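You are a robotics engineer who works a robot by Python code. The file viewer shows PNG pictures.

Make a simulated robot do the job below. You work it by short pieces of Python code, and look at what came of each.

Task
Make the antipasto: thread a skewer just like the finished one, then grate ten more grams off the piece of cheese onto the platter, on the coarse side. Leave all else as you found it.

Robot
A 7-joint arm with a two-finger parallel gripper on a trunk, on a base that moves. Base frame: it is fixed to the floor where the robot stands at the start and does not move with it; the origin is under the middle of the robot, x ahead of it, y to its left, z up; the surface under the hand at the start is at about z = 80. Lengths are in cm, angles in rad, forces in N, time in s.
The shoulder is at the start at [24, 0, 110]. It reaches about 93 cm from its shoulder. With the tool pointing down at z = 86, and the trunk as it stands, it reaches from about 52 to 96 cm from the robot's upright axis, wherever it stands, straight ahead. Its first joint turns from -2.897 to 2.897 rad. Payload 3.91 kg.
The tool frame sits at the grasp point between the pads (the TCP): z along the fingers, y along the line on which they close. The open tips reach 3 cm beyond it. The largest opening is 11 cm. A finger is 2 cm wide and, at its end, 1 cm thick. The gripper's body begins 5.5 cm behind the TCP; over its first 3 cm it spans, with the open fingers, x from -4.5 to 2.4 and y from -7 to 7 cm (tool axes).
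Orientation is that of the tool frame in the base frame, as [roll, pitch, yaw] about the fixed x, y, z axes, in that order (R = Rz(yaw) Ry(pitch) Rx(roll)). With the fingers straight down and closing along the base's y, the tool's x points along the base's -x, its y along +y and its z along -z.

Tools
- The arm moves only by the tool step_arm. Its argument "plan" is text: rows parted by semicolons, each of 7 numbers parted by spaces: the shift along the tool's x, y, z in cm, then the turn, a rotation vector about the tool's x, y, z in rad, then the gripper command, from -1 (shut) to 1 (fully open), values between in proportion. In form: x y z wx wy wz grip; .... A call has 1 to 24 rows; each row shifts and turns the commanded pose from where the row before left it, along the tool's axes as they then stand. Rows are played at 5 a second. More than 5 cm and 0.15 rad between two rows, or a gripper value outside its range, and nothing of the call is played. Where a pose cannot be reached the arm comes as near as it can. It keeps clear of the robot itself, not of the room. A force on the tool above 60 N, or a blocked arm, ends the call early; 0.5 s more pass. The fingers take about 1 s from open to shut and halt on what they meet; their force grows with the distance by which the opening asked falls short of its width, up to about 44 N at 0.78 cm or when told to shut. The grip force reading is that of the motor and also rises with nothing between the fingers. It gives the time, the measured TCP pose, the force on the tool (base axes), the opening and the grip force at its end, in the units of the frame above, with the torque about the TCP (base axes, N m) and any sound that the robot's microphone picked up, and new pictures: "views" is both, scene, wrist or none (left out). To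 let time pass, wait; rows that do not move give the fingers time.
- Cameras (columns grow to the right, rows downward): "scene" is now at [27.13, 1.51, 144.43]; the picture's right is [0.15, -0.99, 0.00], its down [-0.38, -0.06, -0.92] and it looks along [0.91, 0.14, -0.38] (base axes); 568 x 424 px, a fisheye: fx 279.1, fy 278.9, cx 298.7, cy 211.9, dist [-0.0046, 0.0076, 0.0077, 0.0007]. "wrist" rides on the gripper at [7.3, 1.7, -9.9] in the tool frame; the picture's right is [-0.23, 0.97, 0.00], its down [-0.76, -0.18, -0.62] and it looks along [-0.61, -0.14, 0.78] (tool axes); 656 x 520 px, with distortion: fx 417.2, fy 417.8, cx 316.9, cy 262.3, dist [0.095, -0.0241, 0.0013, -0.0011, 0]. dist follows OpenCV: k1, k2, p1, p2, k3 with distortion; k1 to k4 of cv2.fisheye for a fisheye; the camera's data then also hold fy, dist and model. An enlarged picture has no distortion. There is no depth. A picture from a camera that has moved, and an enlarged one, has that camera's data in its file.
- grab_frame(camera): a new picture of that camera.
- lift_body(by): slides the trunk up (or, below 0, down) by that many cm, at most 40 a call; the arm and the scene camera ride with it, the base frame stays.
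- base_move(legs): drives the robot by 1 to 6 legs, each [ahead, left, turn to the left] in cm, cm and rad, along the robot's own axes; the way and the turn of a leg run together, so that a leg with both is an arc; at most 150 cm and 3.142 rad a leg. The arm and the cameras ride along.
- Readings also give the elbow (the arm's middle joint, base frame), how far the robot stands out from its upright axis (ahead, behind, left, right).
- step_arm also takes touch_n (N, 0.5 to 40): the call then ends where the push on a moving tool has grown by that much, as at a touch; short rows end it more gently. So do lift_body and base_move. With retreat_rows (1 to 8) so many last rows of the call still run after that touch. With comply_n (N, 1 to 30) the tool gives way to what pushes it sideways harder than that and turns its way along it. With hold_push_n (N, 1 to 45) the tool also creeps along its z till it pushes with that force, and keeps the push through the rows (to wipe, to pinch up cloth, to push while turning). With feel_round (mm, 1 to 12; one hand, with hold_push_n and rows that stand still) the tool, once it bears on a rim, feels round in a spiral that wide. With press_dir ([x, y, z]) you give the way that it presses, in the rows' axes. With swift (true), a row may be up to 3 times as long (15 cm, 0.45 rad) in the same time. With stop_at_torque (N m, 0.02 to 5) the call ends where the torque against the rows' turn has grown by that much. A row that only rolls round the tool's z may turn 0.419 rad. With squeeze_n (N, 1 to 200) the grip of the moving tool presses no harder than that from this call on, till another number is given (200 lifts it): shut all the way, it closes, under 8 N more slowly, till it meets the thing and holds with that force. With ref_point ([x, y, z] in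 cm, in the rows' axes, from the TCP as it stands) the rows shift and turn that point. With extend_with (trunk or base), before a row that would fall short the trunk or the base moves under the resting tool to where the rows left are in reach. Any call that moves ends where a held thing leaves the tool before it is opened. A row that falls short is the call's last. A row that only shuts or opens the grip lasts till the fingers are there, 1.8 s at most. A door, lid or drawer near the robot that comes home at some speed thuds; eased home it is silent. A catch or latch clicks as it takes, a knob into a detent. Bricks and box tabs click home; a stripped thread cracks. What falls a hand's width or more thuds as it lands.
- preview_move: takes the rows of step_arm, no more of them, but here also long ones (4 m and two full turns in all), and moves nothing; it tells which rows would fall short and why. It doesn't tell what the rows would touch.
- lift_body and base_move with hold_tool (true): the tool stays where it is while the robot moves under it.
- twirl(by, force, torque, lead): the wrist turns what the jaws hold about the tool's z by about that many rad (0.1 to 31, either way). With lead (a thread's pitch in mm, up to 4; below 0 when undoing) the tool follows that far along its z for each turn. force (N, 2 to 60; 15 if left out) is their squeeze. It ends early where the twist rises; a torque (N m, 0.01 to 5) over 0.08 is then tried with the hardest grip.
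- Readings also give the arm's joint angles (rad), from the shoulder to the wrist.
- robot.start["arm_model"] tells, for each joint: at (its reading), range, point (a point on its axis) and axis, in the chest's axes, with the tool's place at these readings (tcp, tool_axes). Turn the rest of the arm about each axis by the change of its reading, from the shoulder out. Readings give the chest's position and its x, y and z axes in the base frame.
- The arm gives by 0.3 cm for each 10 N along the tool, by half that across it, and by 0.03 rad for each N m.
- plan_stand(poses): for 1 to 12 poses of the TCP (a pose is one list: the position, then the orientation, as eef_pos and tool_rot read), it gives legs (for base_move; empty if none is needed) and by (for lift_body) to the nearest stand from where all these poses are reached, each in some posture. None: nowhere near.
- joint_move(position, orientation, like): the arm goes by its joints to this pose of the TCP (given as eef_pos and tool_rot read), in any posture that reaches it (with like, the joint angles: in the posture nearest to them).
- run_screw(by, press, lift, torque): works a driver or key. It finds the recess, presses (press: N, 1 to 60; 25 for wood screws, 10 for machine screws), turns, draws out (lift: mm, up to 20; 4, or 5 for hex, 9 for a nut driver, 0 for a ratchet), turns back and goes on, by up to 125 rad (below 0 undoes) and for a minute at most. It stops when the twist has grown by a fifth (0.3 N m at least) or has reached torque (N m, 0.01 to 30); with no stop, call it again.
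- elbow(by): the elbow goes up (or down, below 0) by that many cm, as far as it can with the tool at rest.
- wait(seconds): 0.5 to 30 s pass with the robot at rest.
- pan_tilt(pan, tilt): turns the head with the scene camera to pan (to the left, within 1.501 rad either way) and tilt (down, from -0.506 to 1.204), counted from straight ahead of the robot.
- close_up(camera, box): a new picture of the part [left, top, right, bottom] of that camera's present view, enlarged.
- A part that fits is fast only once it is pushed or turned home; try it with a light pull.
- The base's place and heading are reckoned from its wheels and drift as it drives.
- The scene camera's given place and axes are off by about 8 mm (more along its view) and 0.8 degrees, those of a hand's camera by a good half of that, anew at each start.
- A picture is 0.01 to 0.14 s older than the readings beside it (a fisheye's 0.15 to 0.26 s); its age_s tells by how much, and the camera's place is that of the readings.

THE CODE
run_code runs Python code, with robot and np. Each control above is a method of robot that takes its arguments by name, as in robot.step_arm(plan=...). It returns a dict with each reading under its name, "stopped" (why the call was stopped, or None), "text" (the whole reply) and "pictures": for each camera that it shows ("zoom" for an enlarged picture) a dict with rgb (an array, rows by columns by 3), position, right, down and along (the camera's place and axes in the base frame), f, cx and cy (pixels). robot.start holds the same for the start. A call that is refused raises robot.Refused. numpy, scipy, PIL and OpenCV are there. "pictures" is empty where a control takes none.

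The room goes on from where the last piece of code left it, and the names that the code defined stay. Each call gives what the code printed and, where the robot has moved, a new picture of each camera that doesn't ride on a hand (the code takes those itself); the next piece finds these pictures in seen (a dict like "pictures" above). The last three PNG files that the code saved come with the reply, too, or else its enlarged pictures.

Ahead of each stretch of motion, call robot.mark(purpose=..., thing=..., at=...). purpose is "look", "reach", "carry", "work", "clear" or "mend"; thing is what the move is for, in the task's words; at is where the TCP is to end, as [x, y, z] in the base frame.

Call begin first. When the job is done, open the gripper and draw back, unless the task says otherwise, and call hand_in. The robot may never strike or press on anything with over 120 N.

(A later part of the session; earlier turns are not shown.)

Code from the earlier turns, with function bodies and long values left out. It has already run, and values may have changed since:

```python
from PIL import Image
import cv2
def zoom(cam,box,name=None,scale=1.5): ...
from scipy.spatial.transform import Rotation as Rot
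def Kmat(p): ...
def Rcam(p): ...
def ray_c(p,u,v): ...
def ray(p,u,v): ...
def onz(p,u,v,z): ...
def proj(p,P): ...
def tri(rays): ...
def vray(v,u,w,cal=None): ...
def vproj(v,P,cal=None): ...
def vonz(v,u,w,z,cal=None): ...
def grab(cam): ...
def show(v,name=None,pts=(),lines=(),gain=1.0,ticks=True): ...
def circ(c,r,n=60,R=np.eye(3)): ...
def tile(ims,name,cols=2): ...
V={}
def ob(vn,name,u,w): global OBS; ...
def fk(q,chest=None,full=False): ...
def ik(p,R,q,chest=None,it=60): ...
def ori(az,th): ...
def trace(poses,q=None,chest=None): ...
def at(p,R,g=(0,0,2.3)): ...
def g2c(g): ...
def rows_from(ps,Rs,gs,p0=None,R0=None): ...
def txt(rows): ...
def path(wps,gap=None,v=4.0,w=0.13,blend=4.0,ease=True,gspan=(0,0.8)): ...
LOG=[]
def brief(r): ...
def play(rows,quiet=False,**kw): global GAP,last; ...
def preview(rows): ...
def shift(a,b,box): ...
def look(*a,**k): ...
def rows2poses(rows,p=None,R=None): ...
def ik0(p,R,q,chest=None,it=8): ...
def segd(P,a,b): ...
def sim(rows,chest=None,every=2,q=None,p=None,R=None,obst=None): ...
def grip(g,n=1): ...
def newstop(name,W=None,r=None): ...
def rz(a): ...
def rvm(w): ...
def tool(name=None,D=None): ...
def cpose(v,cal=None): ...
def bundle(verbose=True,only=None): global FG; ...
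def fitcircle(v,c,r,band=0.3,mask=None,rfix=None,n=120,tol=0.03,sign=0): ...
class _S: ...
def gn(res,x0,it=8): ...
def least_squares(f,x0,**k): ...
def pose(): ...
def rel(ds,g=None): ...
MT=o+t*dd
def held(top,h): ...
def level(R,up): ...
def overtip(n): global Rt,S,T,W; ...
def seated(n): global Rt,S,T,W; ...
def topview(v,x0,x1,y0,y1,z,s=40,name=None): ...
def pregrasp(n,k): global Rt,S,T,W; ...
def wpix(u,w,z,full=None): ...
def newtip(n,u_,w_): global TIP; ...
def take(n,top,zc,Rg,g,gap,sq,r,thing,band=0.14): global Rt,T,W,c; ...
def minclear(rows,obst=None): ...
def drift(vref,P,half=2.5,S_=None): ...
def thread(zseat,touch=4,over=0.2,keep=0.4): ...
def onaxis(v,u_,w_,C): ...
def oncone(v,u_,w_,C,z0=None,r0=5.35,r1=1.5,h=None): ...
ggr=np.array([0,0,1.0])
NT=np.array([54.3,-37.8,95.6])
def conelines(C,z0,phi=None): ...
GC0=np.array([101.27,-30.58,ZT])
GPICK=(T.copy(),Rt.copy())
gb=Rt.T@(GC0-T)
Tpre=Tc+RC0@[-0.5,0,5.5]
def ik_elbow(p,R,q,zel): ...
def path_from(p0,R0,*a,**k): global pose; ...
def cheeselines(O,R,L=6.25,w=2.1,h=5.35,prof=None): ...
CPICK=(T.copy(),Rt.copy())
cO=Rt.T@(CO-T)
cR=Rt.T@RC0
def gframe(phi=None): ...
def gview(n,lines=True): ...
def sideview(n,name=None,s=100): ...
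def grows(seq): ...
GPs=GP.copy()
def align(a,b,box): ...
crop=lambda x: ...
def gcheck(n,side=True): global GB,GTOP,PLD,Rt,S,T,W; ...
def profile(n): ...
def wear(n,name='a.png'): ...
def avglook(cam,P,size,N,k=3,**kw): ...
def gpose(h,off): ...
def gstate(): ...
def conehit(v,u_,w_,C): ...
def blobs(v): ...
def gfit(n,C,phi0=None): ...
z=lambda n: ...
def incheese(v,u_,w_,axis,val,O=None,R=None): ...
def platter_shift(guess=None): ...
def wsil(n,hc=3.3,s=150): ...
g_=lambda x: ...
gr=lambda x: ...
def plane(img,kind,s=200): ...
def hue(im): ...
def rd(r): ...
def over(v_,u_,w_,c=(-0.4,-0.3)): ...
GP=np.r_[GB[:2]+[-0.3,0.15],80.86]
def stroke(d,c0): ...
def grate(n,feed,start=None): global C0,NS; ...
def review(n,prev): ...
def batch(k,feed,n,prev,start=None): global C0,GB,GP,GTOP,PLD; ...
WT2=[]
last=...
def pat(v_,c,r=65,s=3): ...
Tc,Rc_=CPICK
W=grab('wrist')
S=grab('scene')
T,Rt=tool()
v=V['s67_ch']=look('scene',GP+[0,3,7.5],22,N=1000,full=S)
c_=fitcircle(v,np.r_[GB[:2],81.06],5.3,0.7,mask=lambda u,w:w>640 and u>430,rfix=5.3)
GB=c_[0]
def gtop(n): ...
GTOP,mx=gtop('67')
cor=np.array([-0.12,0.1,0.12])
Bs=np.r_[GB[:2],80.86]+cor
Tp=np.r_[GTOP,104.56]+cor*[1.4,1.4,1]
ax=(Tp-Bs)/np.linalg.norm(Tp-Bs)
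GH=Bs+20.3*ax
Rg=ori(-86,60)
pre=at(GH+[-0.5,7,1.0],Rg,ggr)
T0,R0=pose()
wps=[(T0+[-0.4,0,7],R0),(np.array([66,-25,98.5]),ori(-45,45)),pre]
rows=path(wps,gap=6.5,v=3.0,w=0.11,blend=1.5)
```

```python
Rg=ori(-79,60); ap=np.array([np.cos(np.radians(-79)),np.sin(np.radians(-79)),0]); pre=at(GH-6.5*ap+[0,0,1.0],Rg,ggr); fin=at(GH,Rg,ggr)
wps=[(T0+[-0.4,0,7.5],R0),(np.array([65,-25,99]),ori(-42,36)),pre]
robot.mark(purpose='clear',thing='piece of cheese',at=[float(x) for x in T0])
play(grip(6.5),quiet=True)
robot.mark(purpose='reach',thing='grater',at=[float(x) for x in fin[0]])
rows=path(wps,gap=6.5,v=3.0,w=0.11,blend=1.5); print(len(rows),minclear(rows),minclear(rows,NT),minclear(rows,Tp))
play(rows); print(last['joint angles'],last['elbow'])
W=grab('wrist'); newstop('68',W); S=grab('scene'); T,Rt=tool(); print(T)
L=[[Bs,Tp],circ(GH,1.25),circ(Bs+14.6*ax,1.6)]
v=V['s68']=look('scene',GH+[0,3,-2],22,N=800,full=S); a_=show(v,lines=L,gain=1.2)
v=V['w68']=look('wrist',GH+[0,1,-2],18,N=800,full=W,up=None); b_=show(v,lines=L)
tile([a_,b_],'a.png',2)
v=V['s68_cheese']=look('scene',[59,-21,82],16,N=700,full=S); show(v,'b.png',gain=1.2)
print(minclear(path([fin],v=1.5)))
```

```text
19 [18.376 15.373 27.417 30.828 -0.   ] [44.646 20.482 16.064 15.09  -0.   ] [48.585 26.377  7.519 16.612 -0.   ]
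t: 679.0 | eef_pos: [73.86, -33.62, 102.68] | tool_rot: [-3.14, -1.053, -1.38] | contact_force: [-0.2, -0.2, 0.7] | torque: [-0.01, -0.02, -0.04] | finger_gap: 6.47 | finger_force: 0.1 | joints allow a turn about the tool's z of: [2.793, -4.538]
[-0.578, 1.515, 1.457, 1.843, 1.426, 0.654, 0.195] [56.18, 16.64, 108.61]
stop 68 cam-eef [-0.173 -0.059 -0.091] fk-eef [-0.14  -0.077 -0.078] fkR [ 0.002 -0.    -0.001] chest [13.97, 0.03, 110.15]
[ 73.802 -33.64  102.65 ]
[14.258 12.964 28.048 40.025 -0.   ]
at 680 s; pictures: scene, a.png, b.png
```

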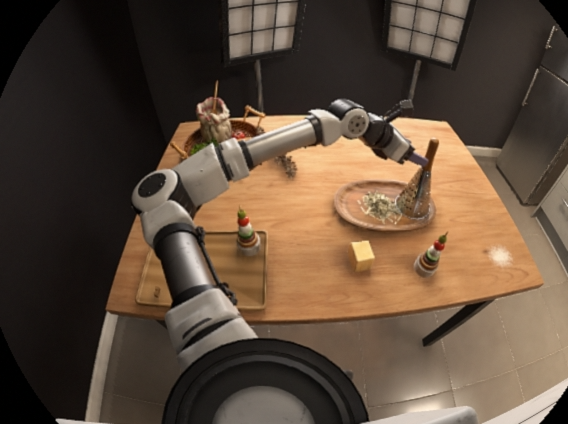

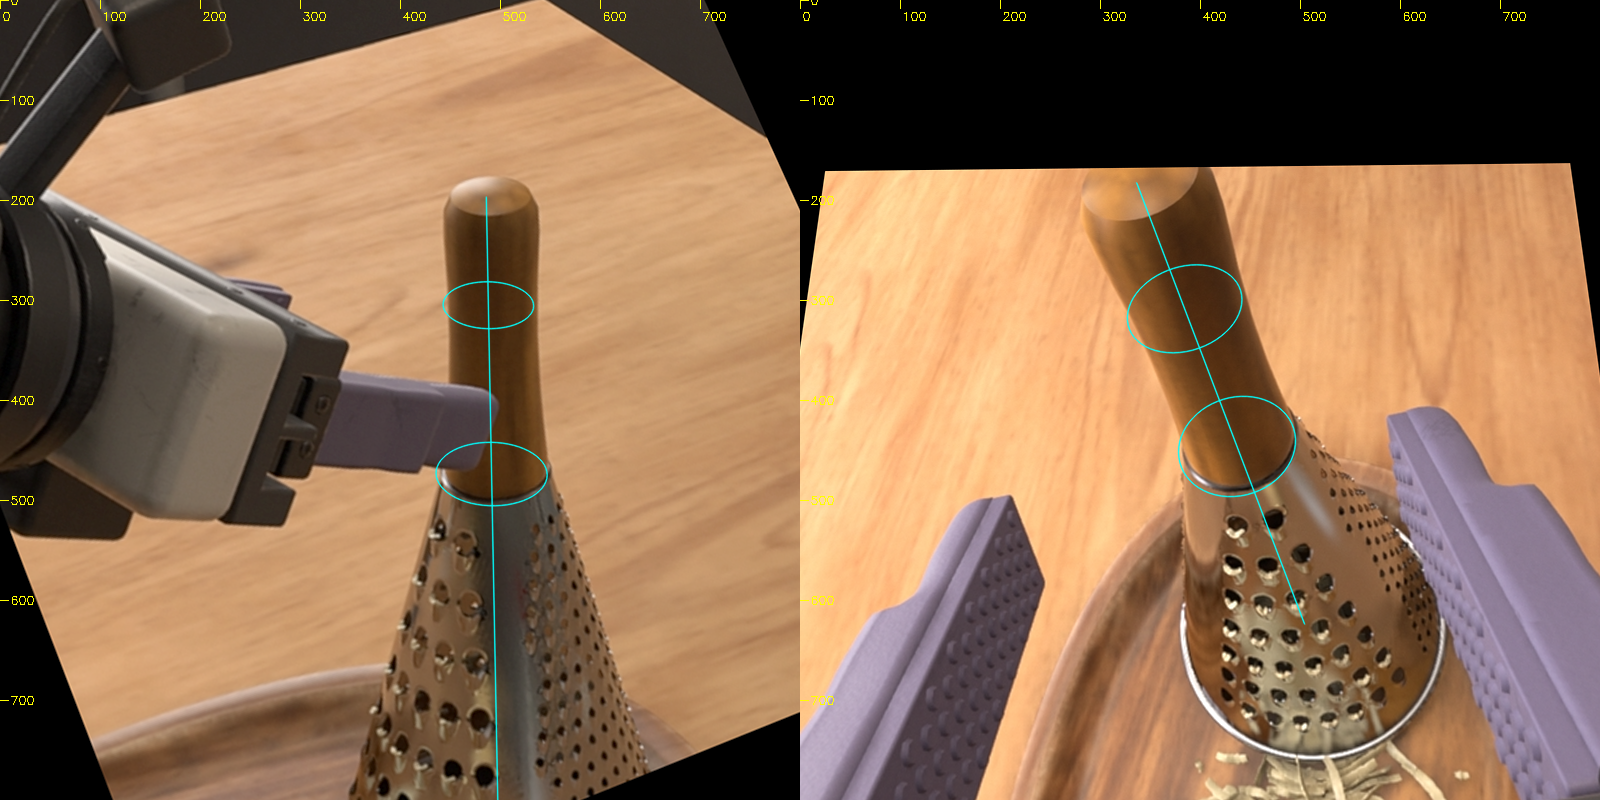

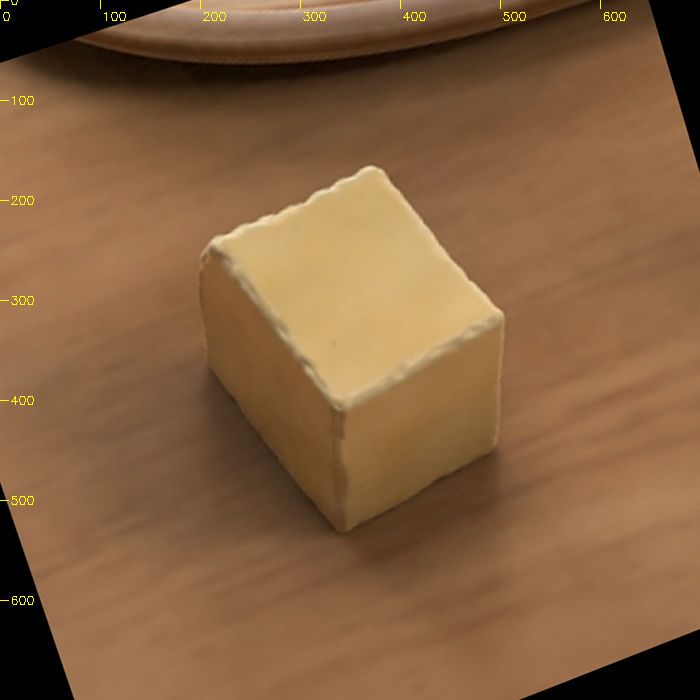

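```python
GH2=GH+[-0.08,-0.1,0]; Rtl=Rot.from_rotvec(np.cross([0,0,1],ax)).as_matrix(); fin=at(GH2,Rtl@Rg,ggr)
robot.mark(purpose='reach',thing='grater',at=[float(x) for x in fin[0]])
play(path([fin],gap=5.0,v=1.8)); print(last['elbow'])
play(grip(0,1),squeeze_n=30)
if 2.1<last['finger_gap']<2.8:
    up=at(np.r_[Bs[:2],GH2[2]+9],Rg,ggr)
    robot.mark(purpose='carry',thing='grater',at=[float(x) for x in GPICK[0]])
    play(path([up],v=1.4)); print(last['elbow'])
W=grab('wrist'); newstop('69',W); S=grab('scene'); T,Rt=tool(); print(T,T+Rt@gb)
v=V['s69']=look('scene',[75,-36,88],34,N=1000,full=S); show(v,'a.png',lines=[circ(T+Rt@gb+[0,0,.15],5.37)],gain=1.2)
v=V['s69_heap']=avglook('scene',[75,-37,82],18,1000,k=3,full=S); show(v,'b.png',gain=1.4)
Image.fromarray(W['rgb']).save('c.png')
```

```text
t: 681.9 | eef_pos: [74.81, -40.33, 101.95] | tool_rot: [3.099, -1.072, -1.347] | contact_force: [-0.5, -0.3, -0.5] | torque: [-0.01, -0.03, 0.02] | finger_gap: 4.97 | finger_force: 0.2 | joints allow a turn about the tool's z of: [2.793, -4.712]
[58.54, 11.12, 108.02]
t: 683.9 | eef_pos: [74.79, -40.34, 101.97] | tool_rot: [3.098, -1.073, -1.35] | contact_force: [-0.6, 0.0, 0.4] | mean force: [-0.13, -0.04, 0.14] | torque: [0.02, -0.02, 0.03] | finger_gap: 2.44 | finger_force: 26.1 | joints allow a turn about the tool's z of: [2.793, -4.712]
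t: 686.1 | eef_pos: [74.83, -40.63, 110.82] | tool_rot: [3.128, -1.045, -1.365] | contact_force: [-0.4, -0.4, -1.2] | torque: [0.02, 0.02, 0.02] | finger_gap: 2.47 | finger_force: 26.7 | joints allow a turn about the tool's z of: [2.793, -3.84]
[58.55, 9.67, 113.49]
stop 69 cam-eef [ 0.003 -0.079 -0.091] fk-eef [-0.063 -0.009 -0.268] fkR [0.001 0.    0.   ] chest [13.97, 0.03, 110.15]
[ 74.831 -40.656 110.79 ] [ 74.831 -41.367  90.084]
at 686 s; pictures: scene, a.png, b.png, c.png
```

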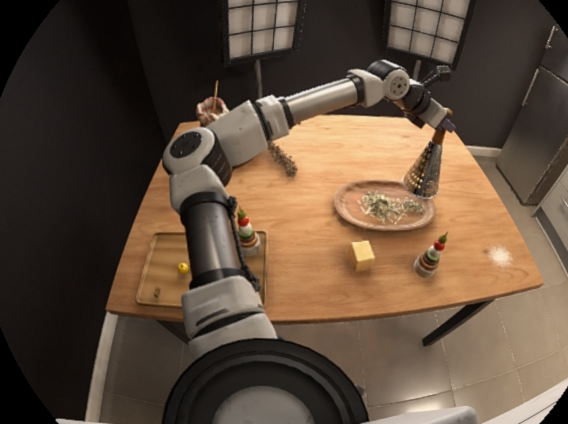

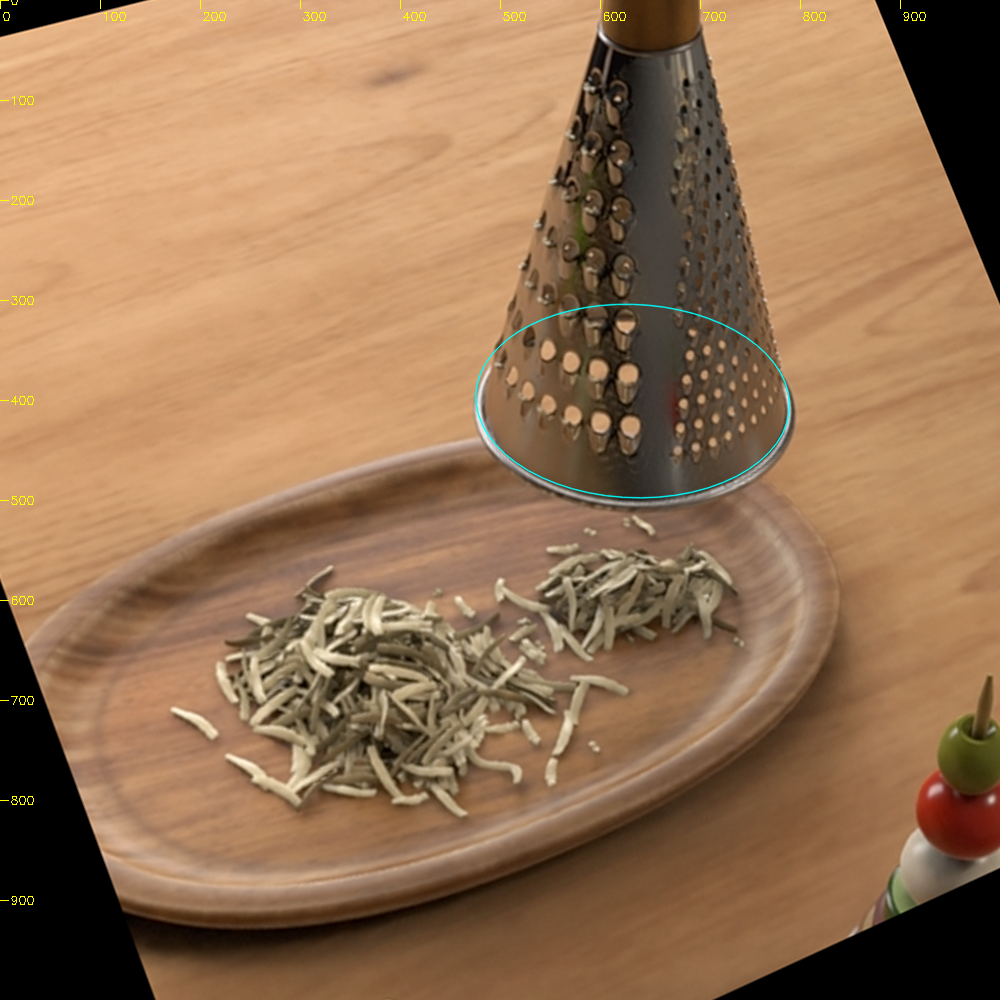

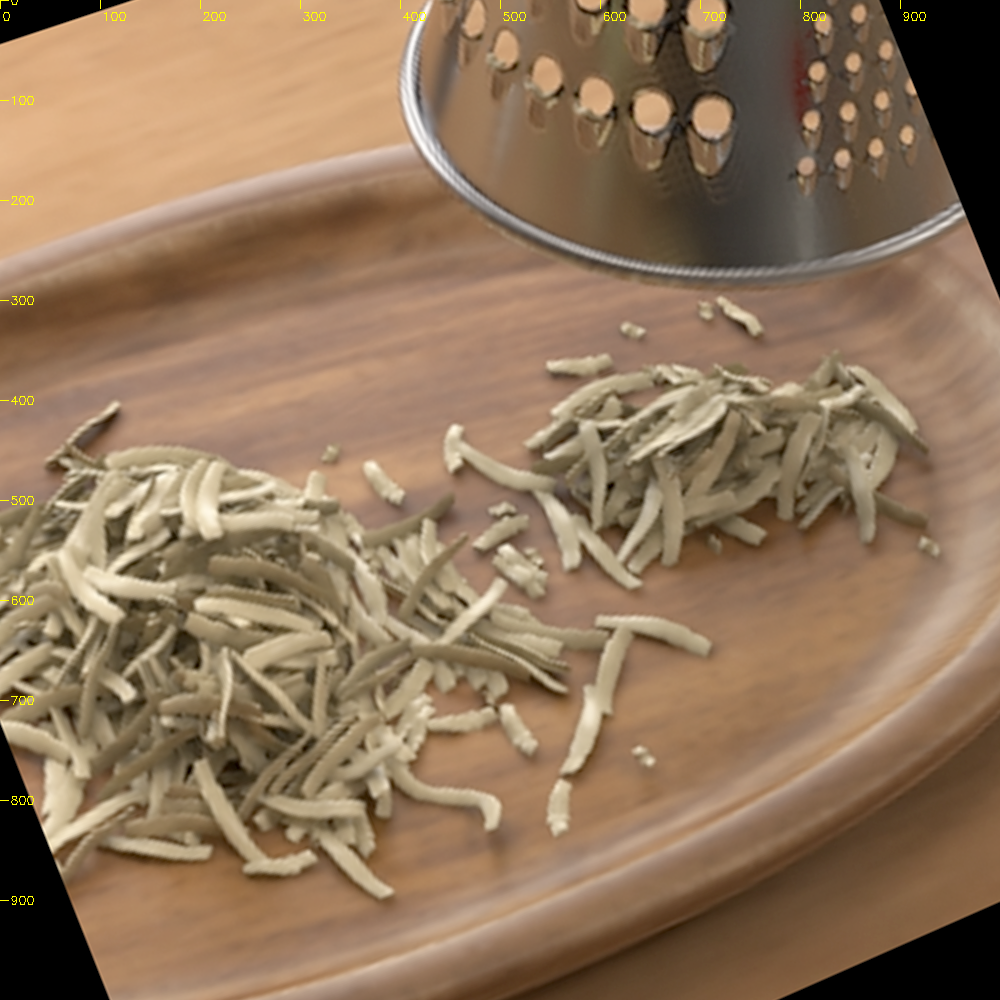

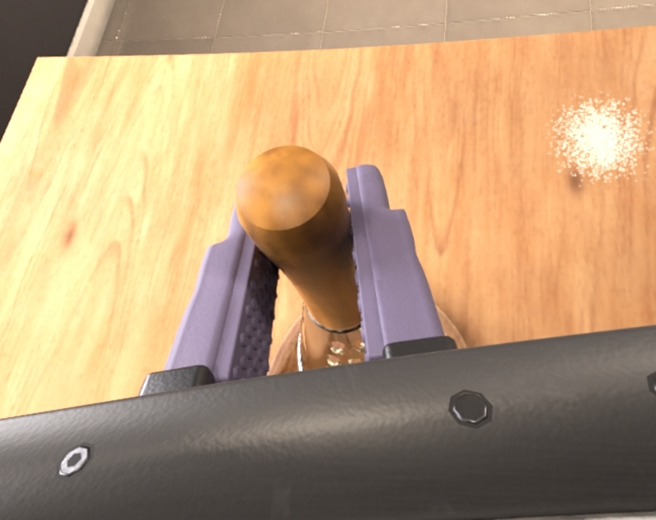

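```python
Rb=ori(6,60); G0=np.array(GC0,float)
a1=at(G0+[0,0,4.5],Rb,gb); a2=at(G0+[0,0,1.2],Rb,gb); a3=at(G0+[0,0,-0.3],Rb,gb)
rows=path([a1,a2],v=3.0,w=0.1,blend=1.5); mc=minclear(rows); print(len(rows),mc,robot.preview_move(plan=txt(rows[:24]))['text'])
robot.mark(purpose='carry',thing='grater',at=[float(x) for x in at(G0,Rb,gb)[0]])
if mc[:2].min()>12 and mc[4]>-0.3:
    play(rows); print(last['elbow'])
    if not last['stopped']: play(path([a3],v=0.35,ease=False),touch_n=3)
W=grab('wrist'); newstop('70',W); S=grab('scene'); T,Rt=tool(); print(T,T+Rt@gb)
v0g=V['s_grater']
v=V['s70']=look('scene',G0+[0,0,10],34,N=v0g['rgb'].shape[0],full=S); tile([show(v0g,lines=[circ(G0+[0,0,.15],5.37)]),show(v,lines=[circ(G0+[0,0,.15],5.37)])],'a.png',2)
```

```text
18 [18.579 18.364 37.415 49.066 -0.   ] every row is in reach
t: 690.0 | eef_pos: [100.59, -30.56, 101.96] | tool_rot: [-3.138, -1.052, 0.1] | contact_force: [0.4, -0.1, -2.0] | torque: [-0.02, 0.0, 0.0] | finger_gap: 2.47 | finger_force: 26.5 | joints allow a turn about the tool's z of: [4.538, -1.92]
[59.64, -4.71, 113.84]
STOPPED stopped in row 5: the force on the tool changed by as much as was asked; the commanded pose now lies on the row's line, as far along as the tool got
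t: 691.6 | eef_pos: [100.53, -30.65, 101.0] | tool_rot: [-3.138, -1.052, 0.1] | contact_force: [0.9, 0.2, 0.8] | torque: [0.01, -0.03, 0.02] | finger_gap: 2.47 | finger_force: 26.2 | joints allow a turn about the tool's z of: [4.538, -1.745] | stopped in row 5: the force on the tool changed by as much as was asked; the commanded pose now lies on the row's line, as far along as the tool got
stop 70 cam-eef [-0.107  0.153 -0.014] fk-eef [-0.078 -0.074 -0.066] fkR [-0.001 -0.001  0.   ] chest [13.87, 0.04, 109.97]
[100.494 -30.599 100.995] [101.319 -30.468  80.294]
at 692 s; pictures: scene, a.png
```

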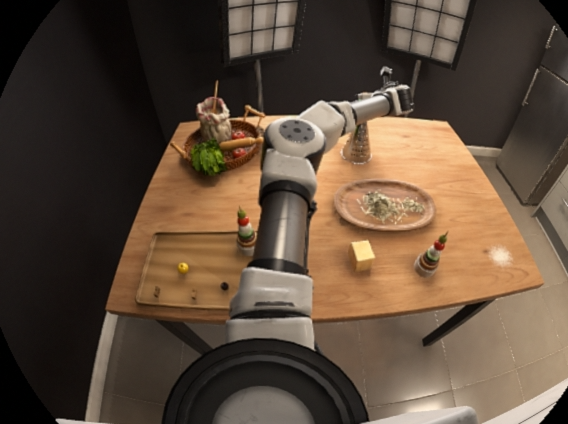

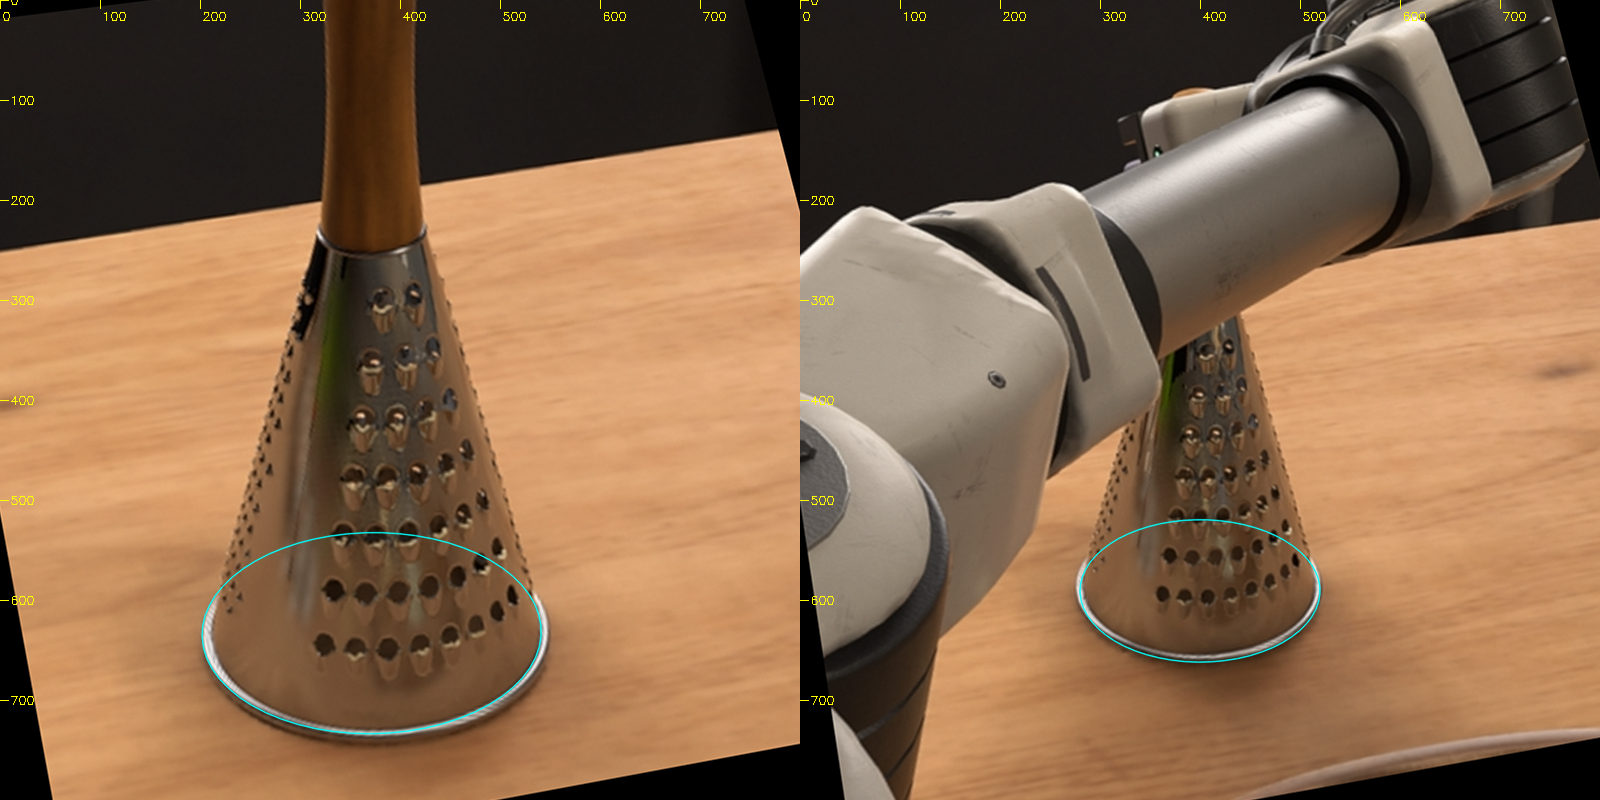

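```python
T0,R0=pose(); ap=np.array([np.cos(np.radians(6)),np.sin(np.radians(6)),0]); end=T0-14*ap+[0,0,11]
robot.mark(purpose='clear',thing='grater',at=[float(x) for x in end])
play(grip(6.5),quiet=True)
rows=path([(T0-6*ap+[0,0,2.5],R0),(end,R0)],gap=9,v=2.5,blend=1.5); print(minclear(rows))
play(rows); print(last['elbow'])
W=grab('wrist'); newstop('71',W); S=grab('scene'); T,Rt=tool()
v=V['s71']=look('scene',[76,-33,86],62,N=1200,full=S); show(v,'a.png',gain=1.15)
v=V['s71_pl']=look('scene',[76,-34,81],38,N=1100,full=S)
A_=topview(V['s_platter'],63,90,-54,-15,81.9,20); B_=topview(v,63,90,-54,-15,81.9,20); tile([A_,B_],'b.png',1)
v1=look('scene',np.r_[NT[:2],88],19,N=700,full=S); v2=look('scene',np.r_[MT[:2],89.5],19,N=700,full=S); tile([show(v2,gain=1.2),show(v1,gain=1.2)],'c.png',2)
```

```text
[20.002 20.002 44.082 50.211 -0.   ]
t: 694.6 | eef_pos: [86.58, -31.98, 112.03] | tool_rot: [-3.14, -1.046, 0.108] | contact_force: [0.5, -0.2, 0.0] | torque: [-0.01, -0.05, -0.01] | finger_gap: 9.04 | finger_force: 0.0 | joints allow a turn about the tool's z of: [4.538, -1.745]
[58.62, 0.72, 121.07]
stop 71 cam-eef [ 0.078 -0.047 -0.003] fk-eef [-0.007 -0.019 -0.045] fkR [0.001 0.    0.001] chest [13.88, 0.04, 109.97]
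at 695 s; pictures: scene, a.png, b.png, c.png
```

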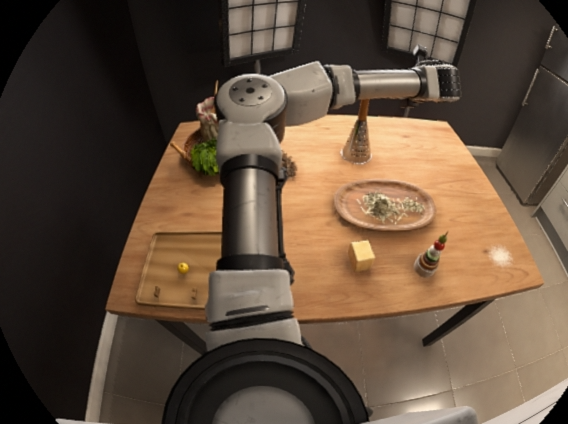

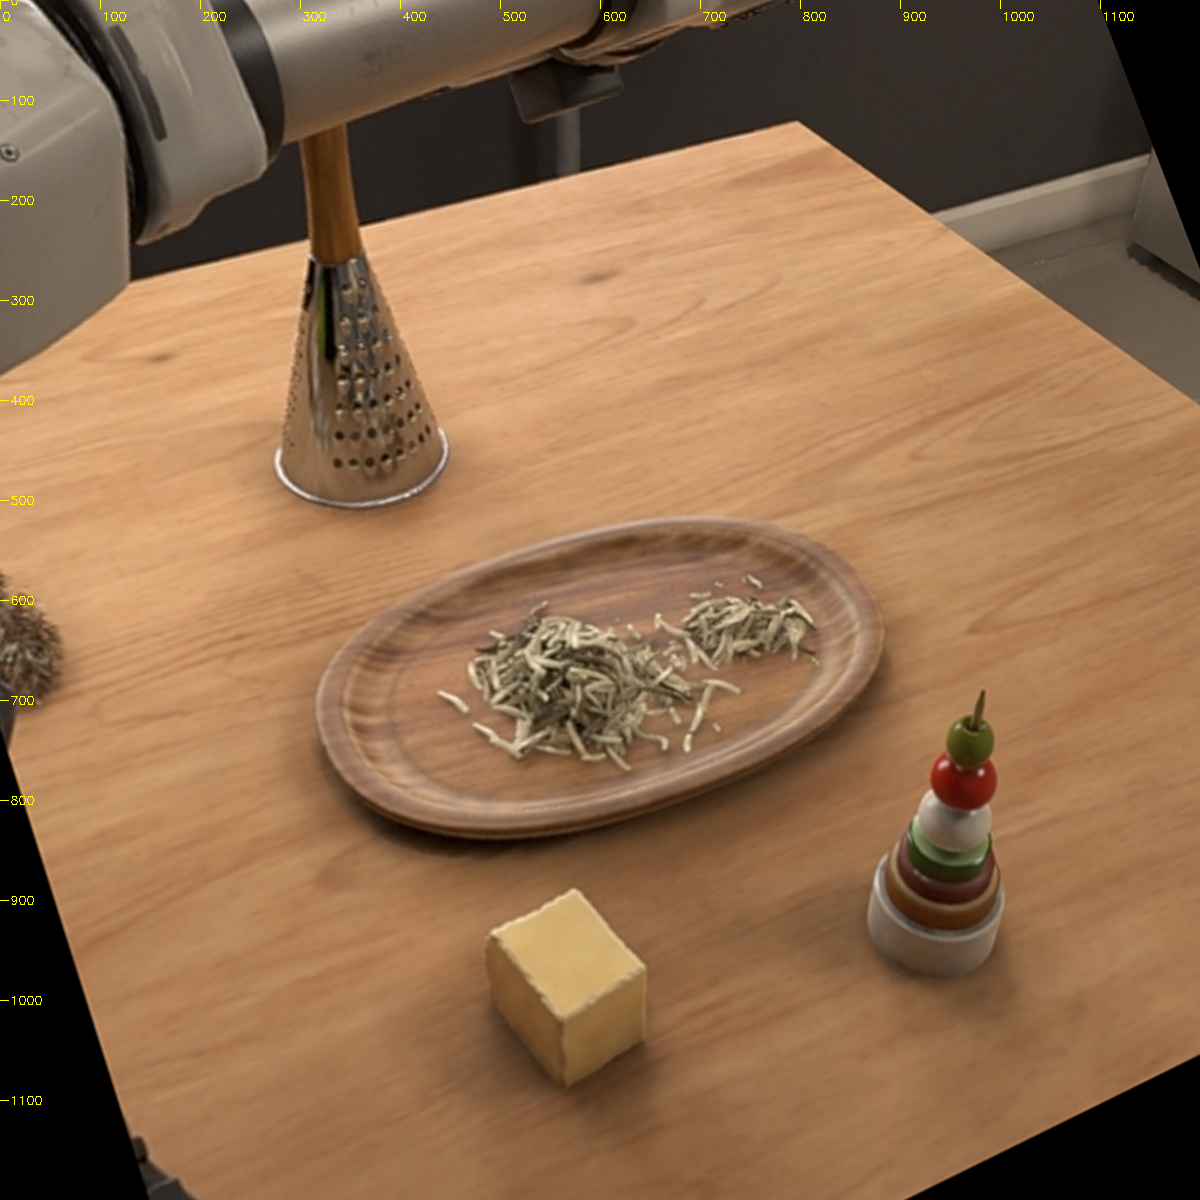

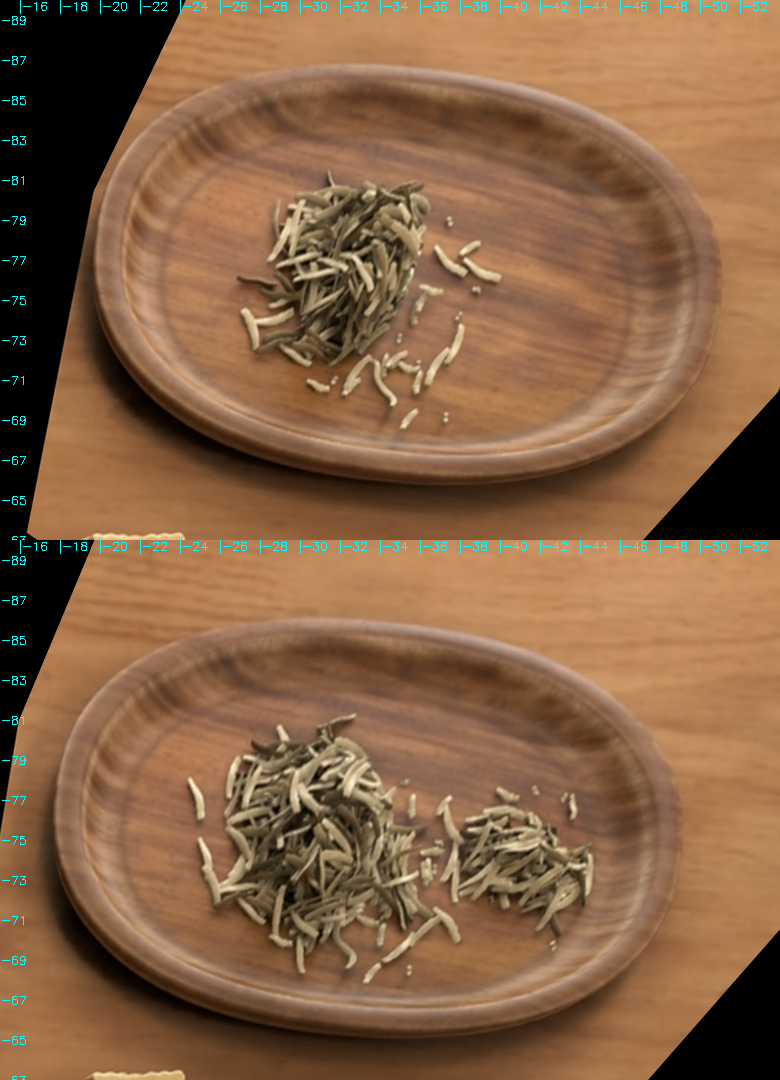

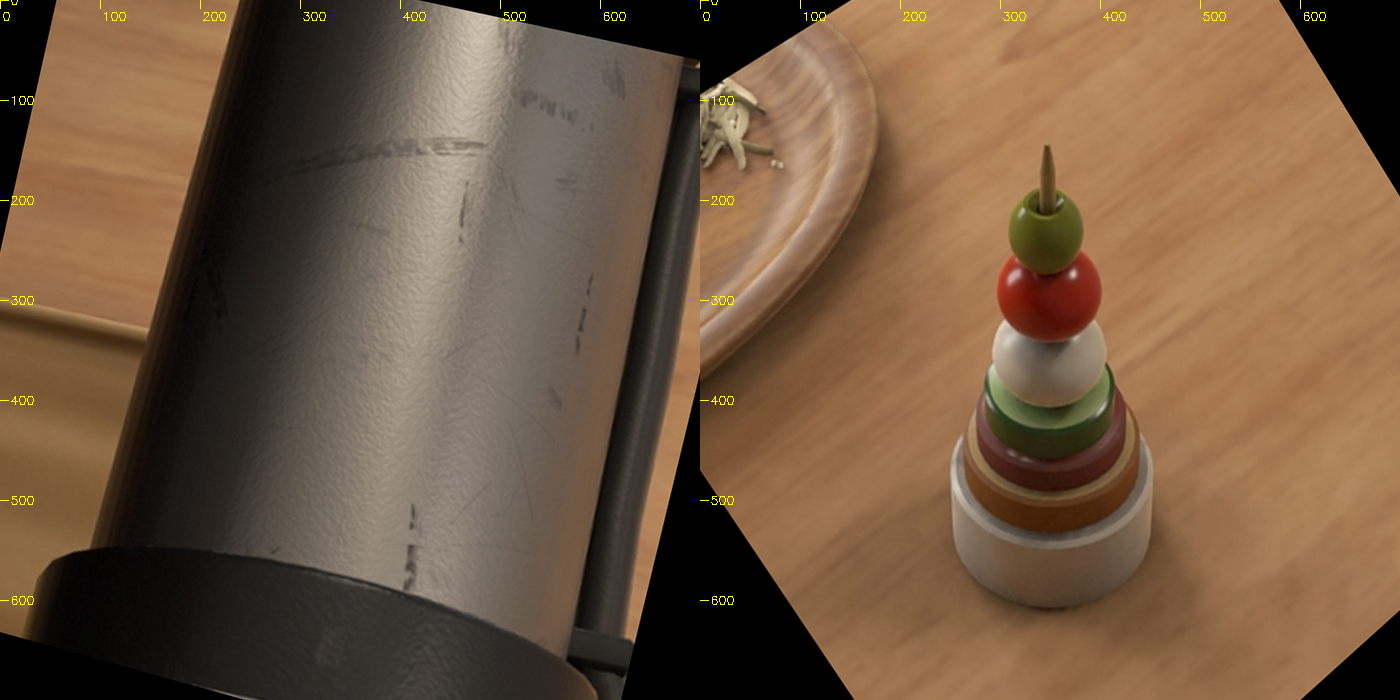

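```python
TR=[]
for i in range(2): last=robot.wait(seconds=30); TR.append(last['mean force'])
print(TR,[w['mean force'] for w in WT2])
S=grab('scene')
v=look('scene',[90,-33,81],40,N=1100,full=S); show(v,'a.png',gain=1.0)
```

```text
[[-0.02, 0.05, -0.01], [0.03, -0.05, -0.02]] [[0.03, -0.06, -1.35], [0.01, -0.04, -1.37]]
at 755 s; pictures: scene, a.png
```

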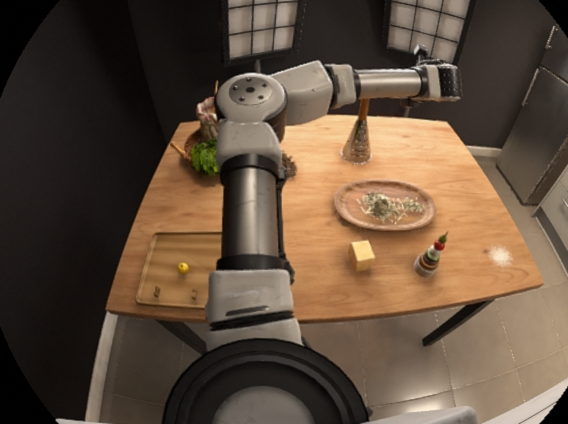

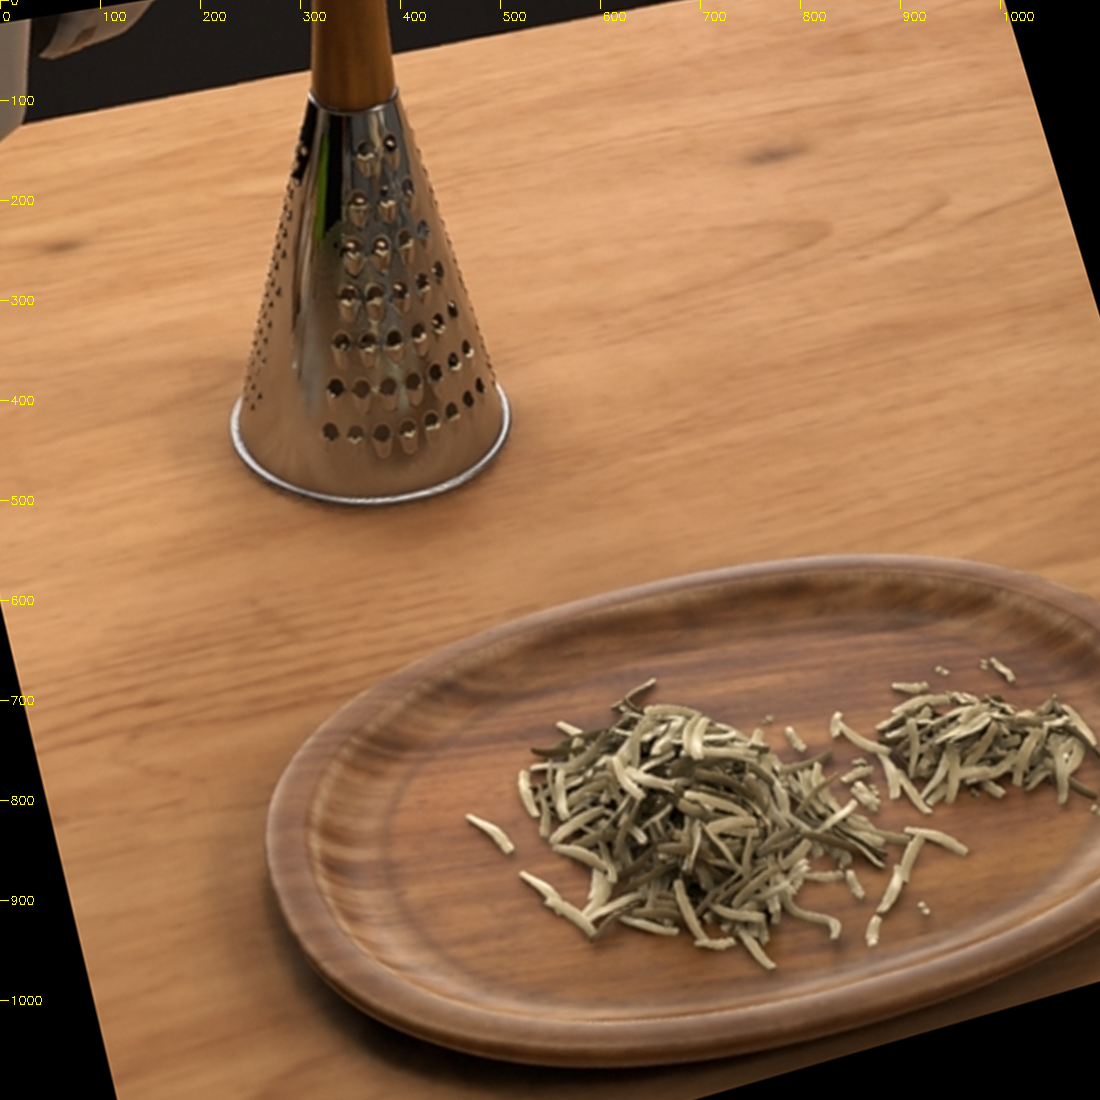

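Request:
hand_in()

```text
Handed in.
```

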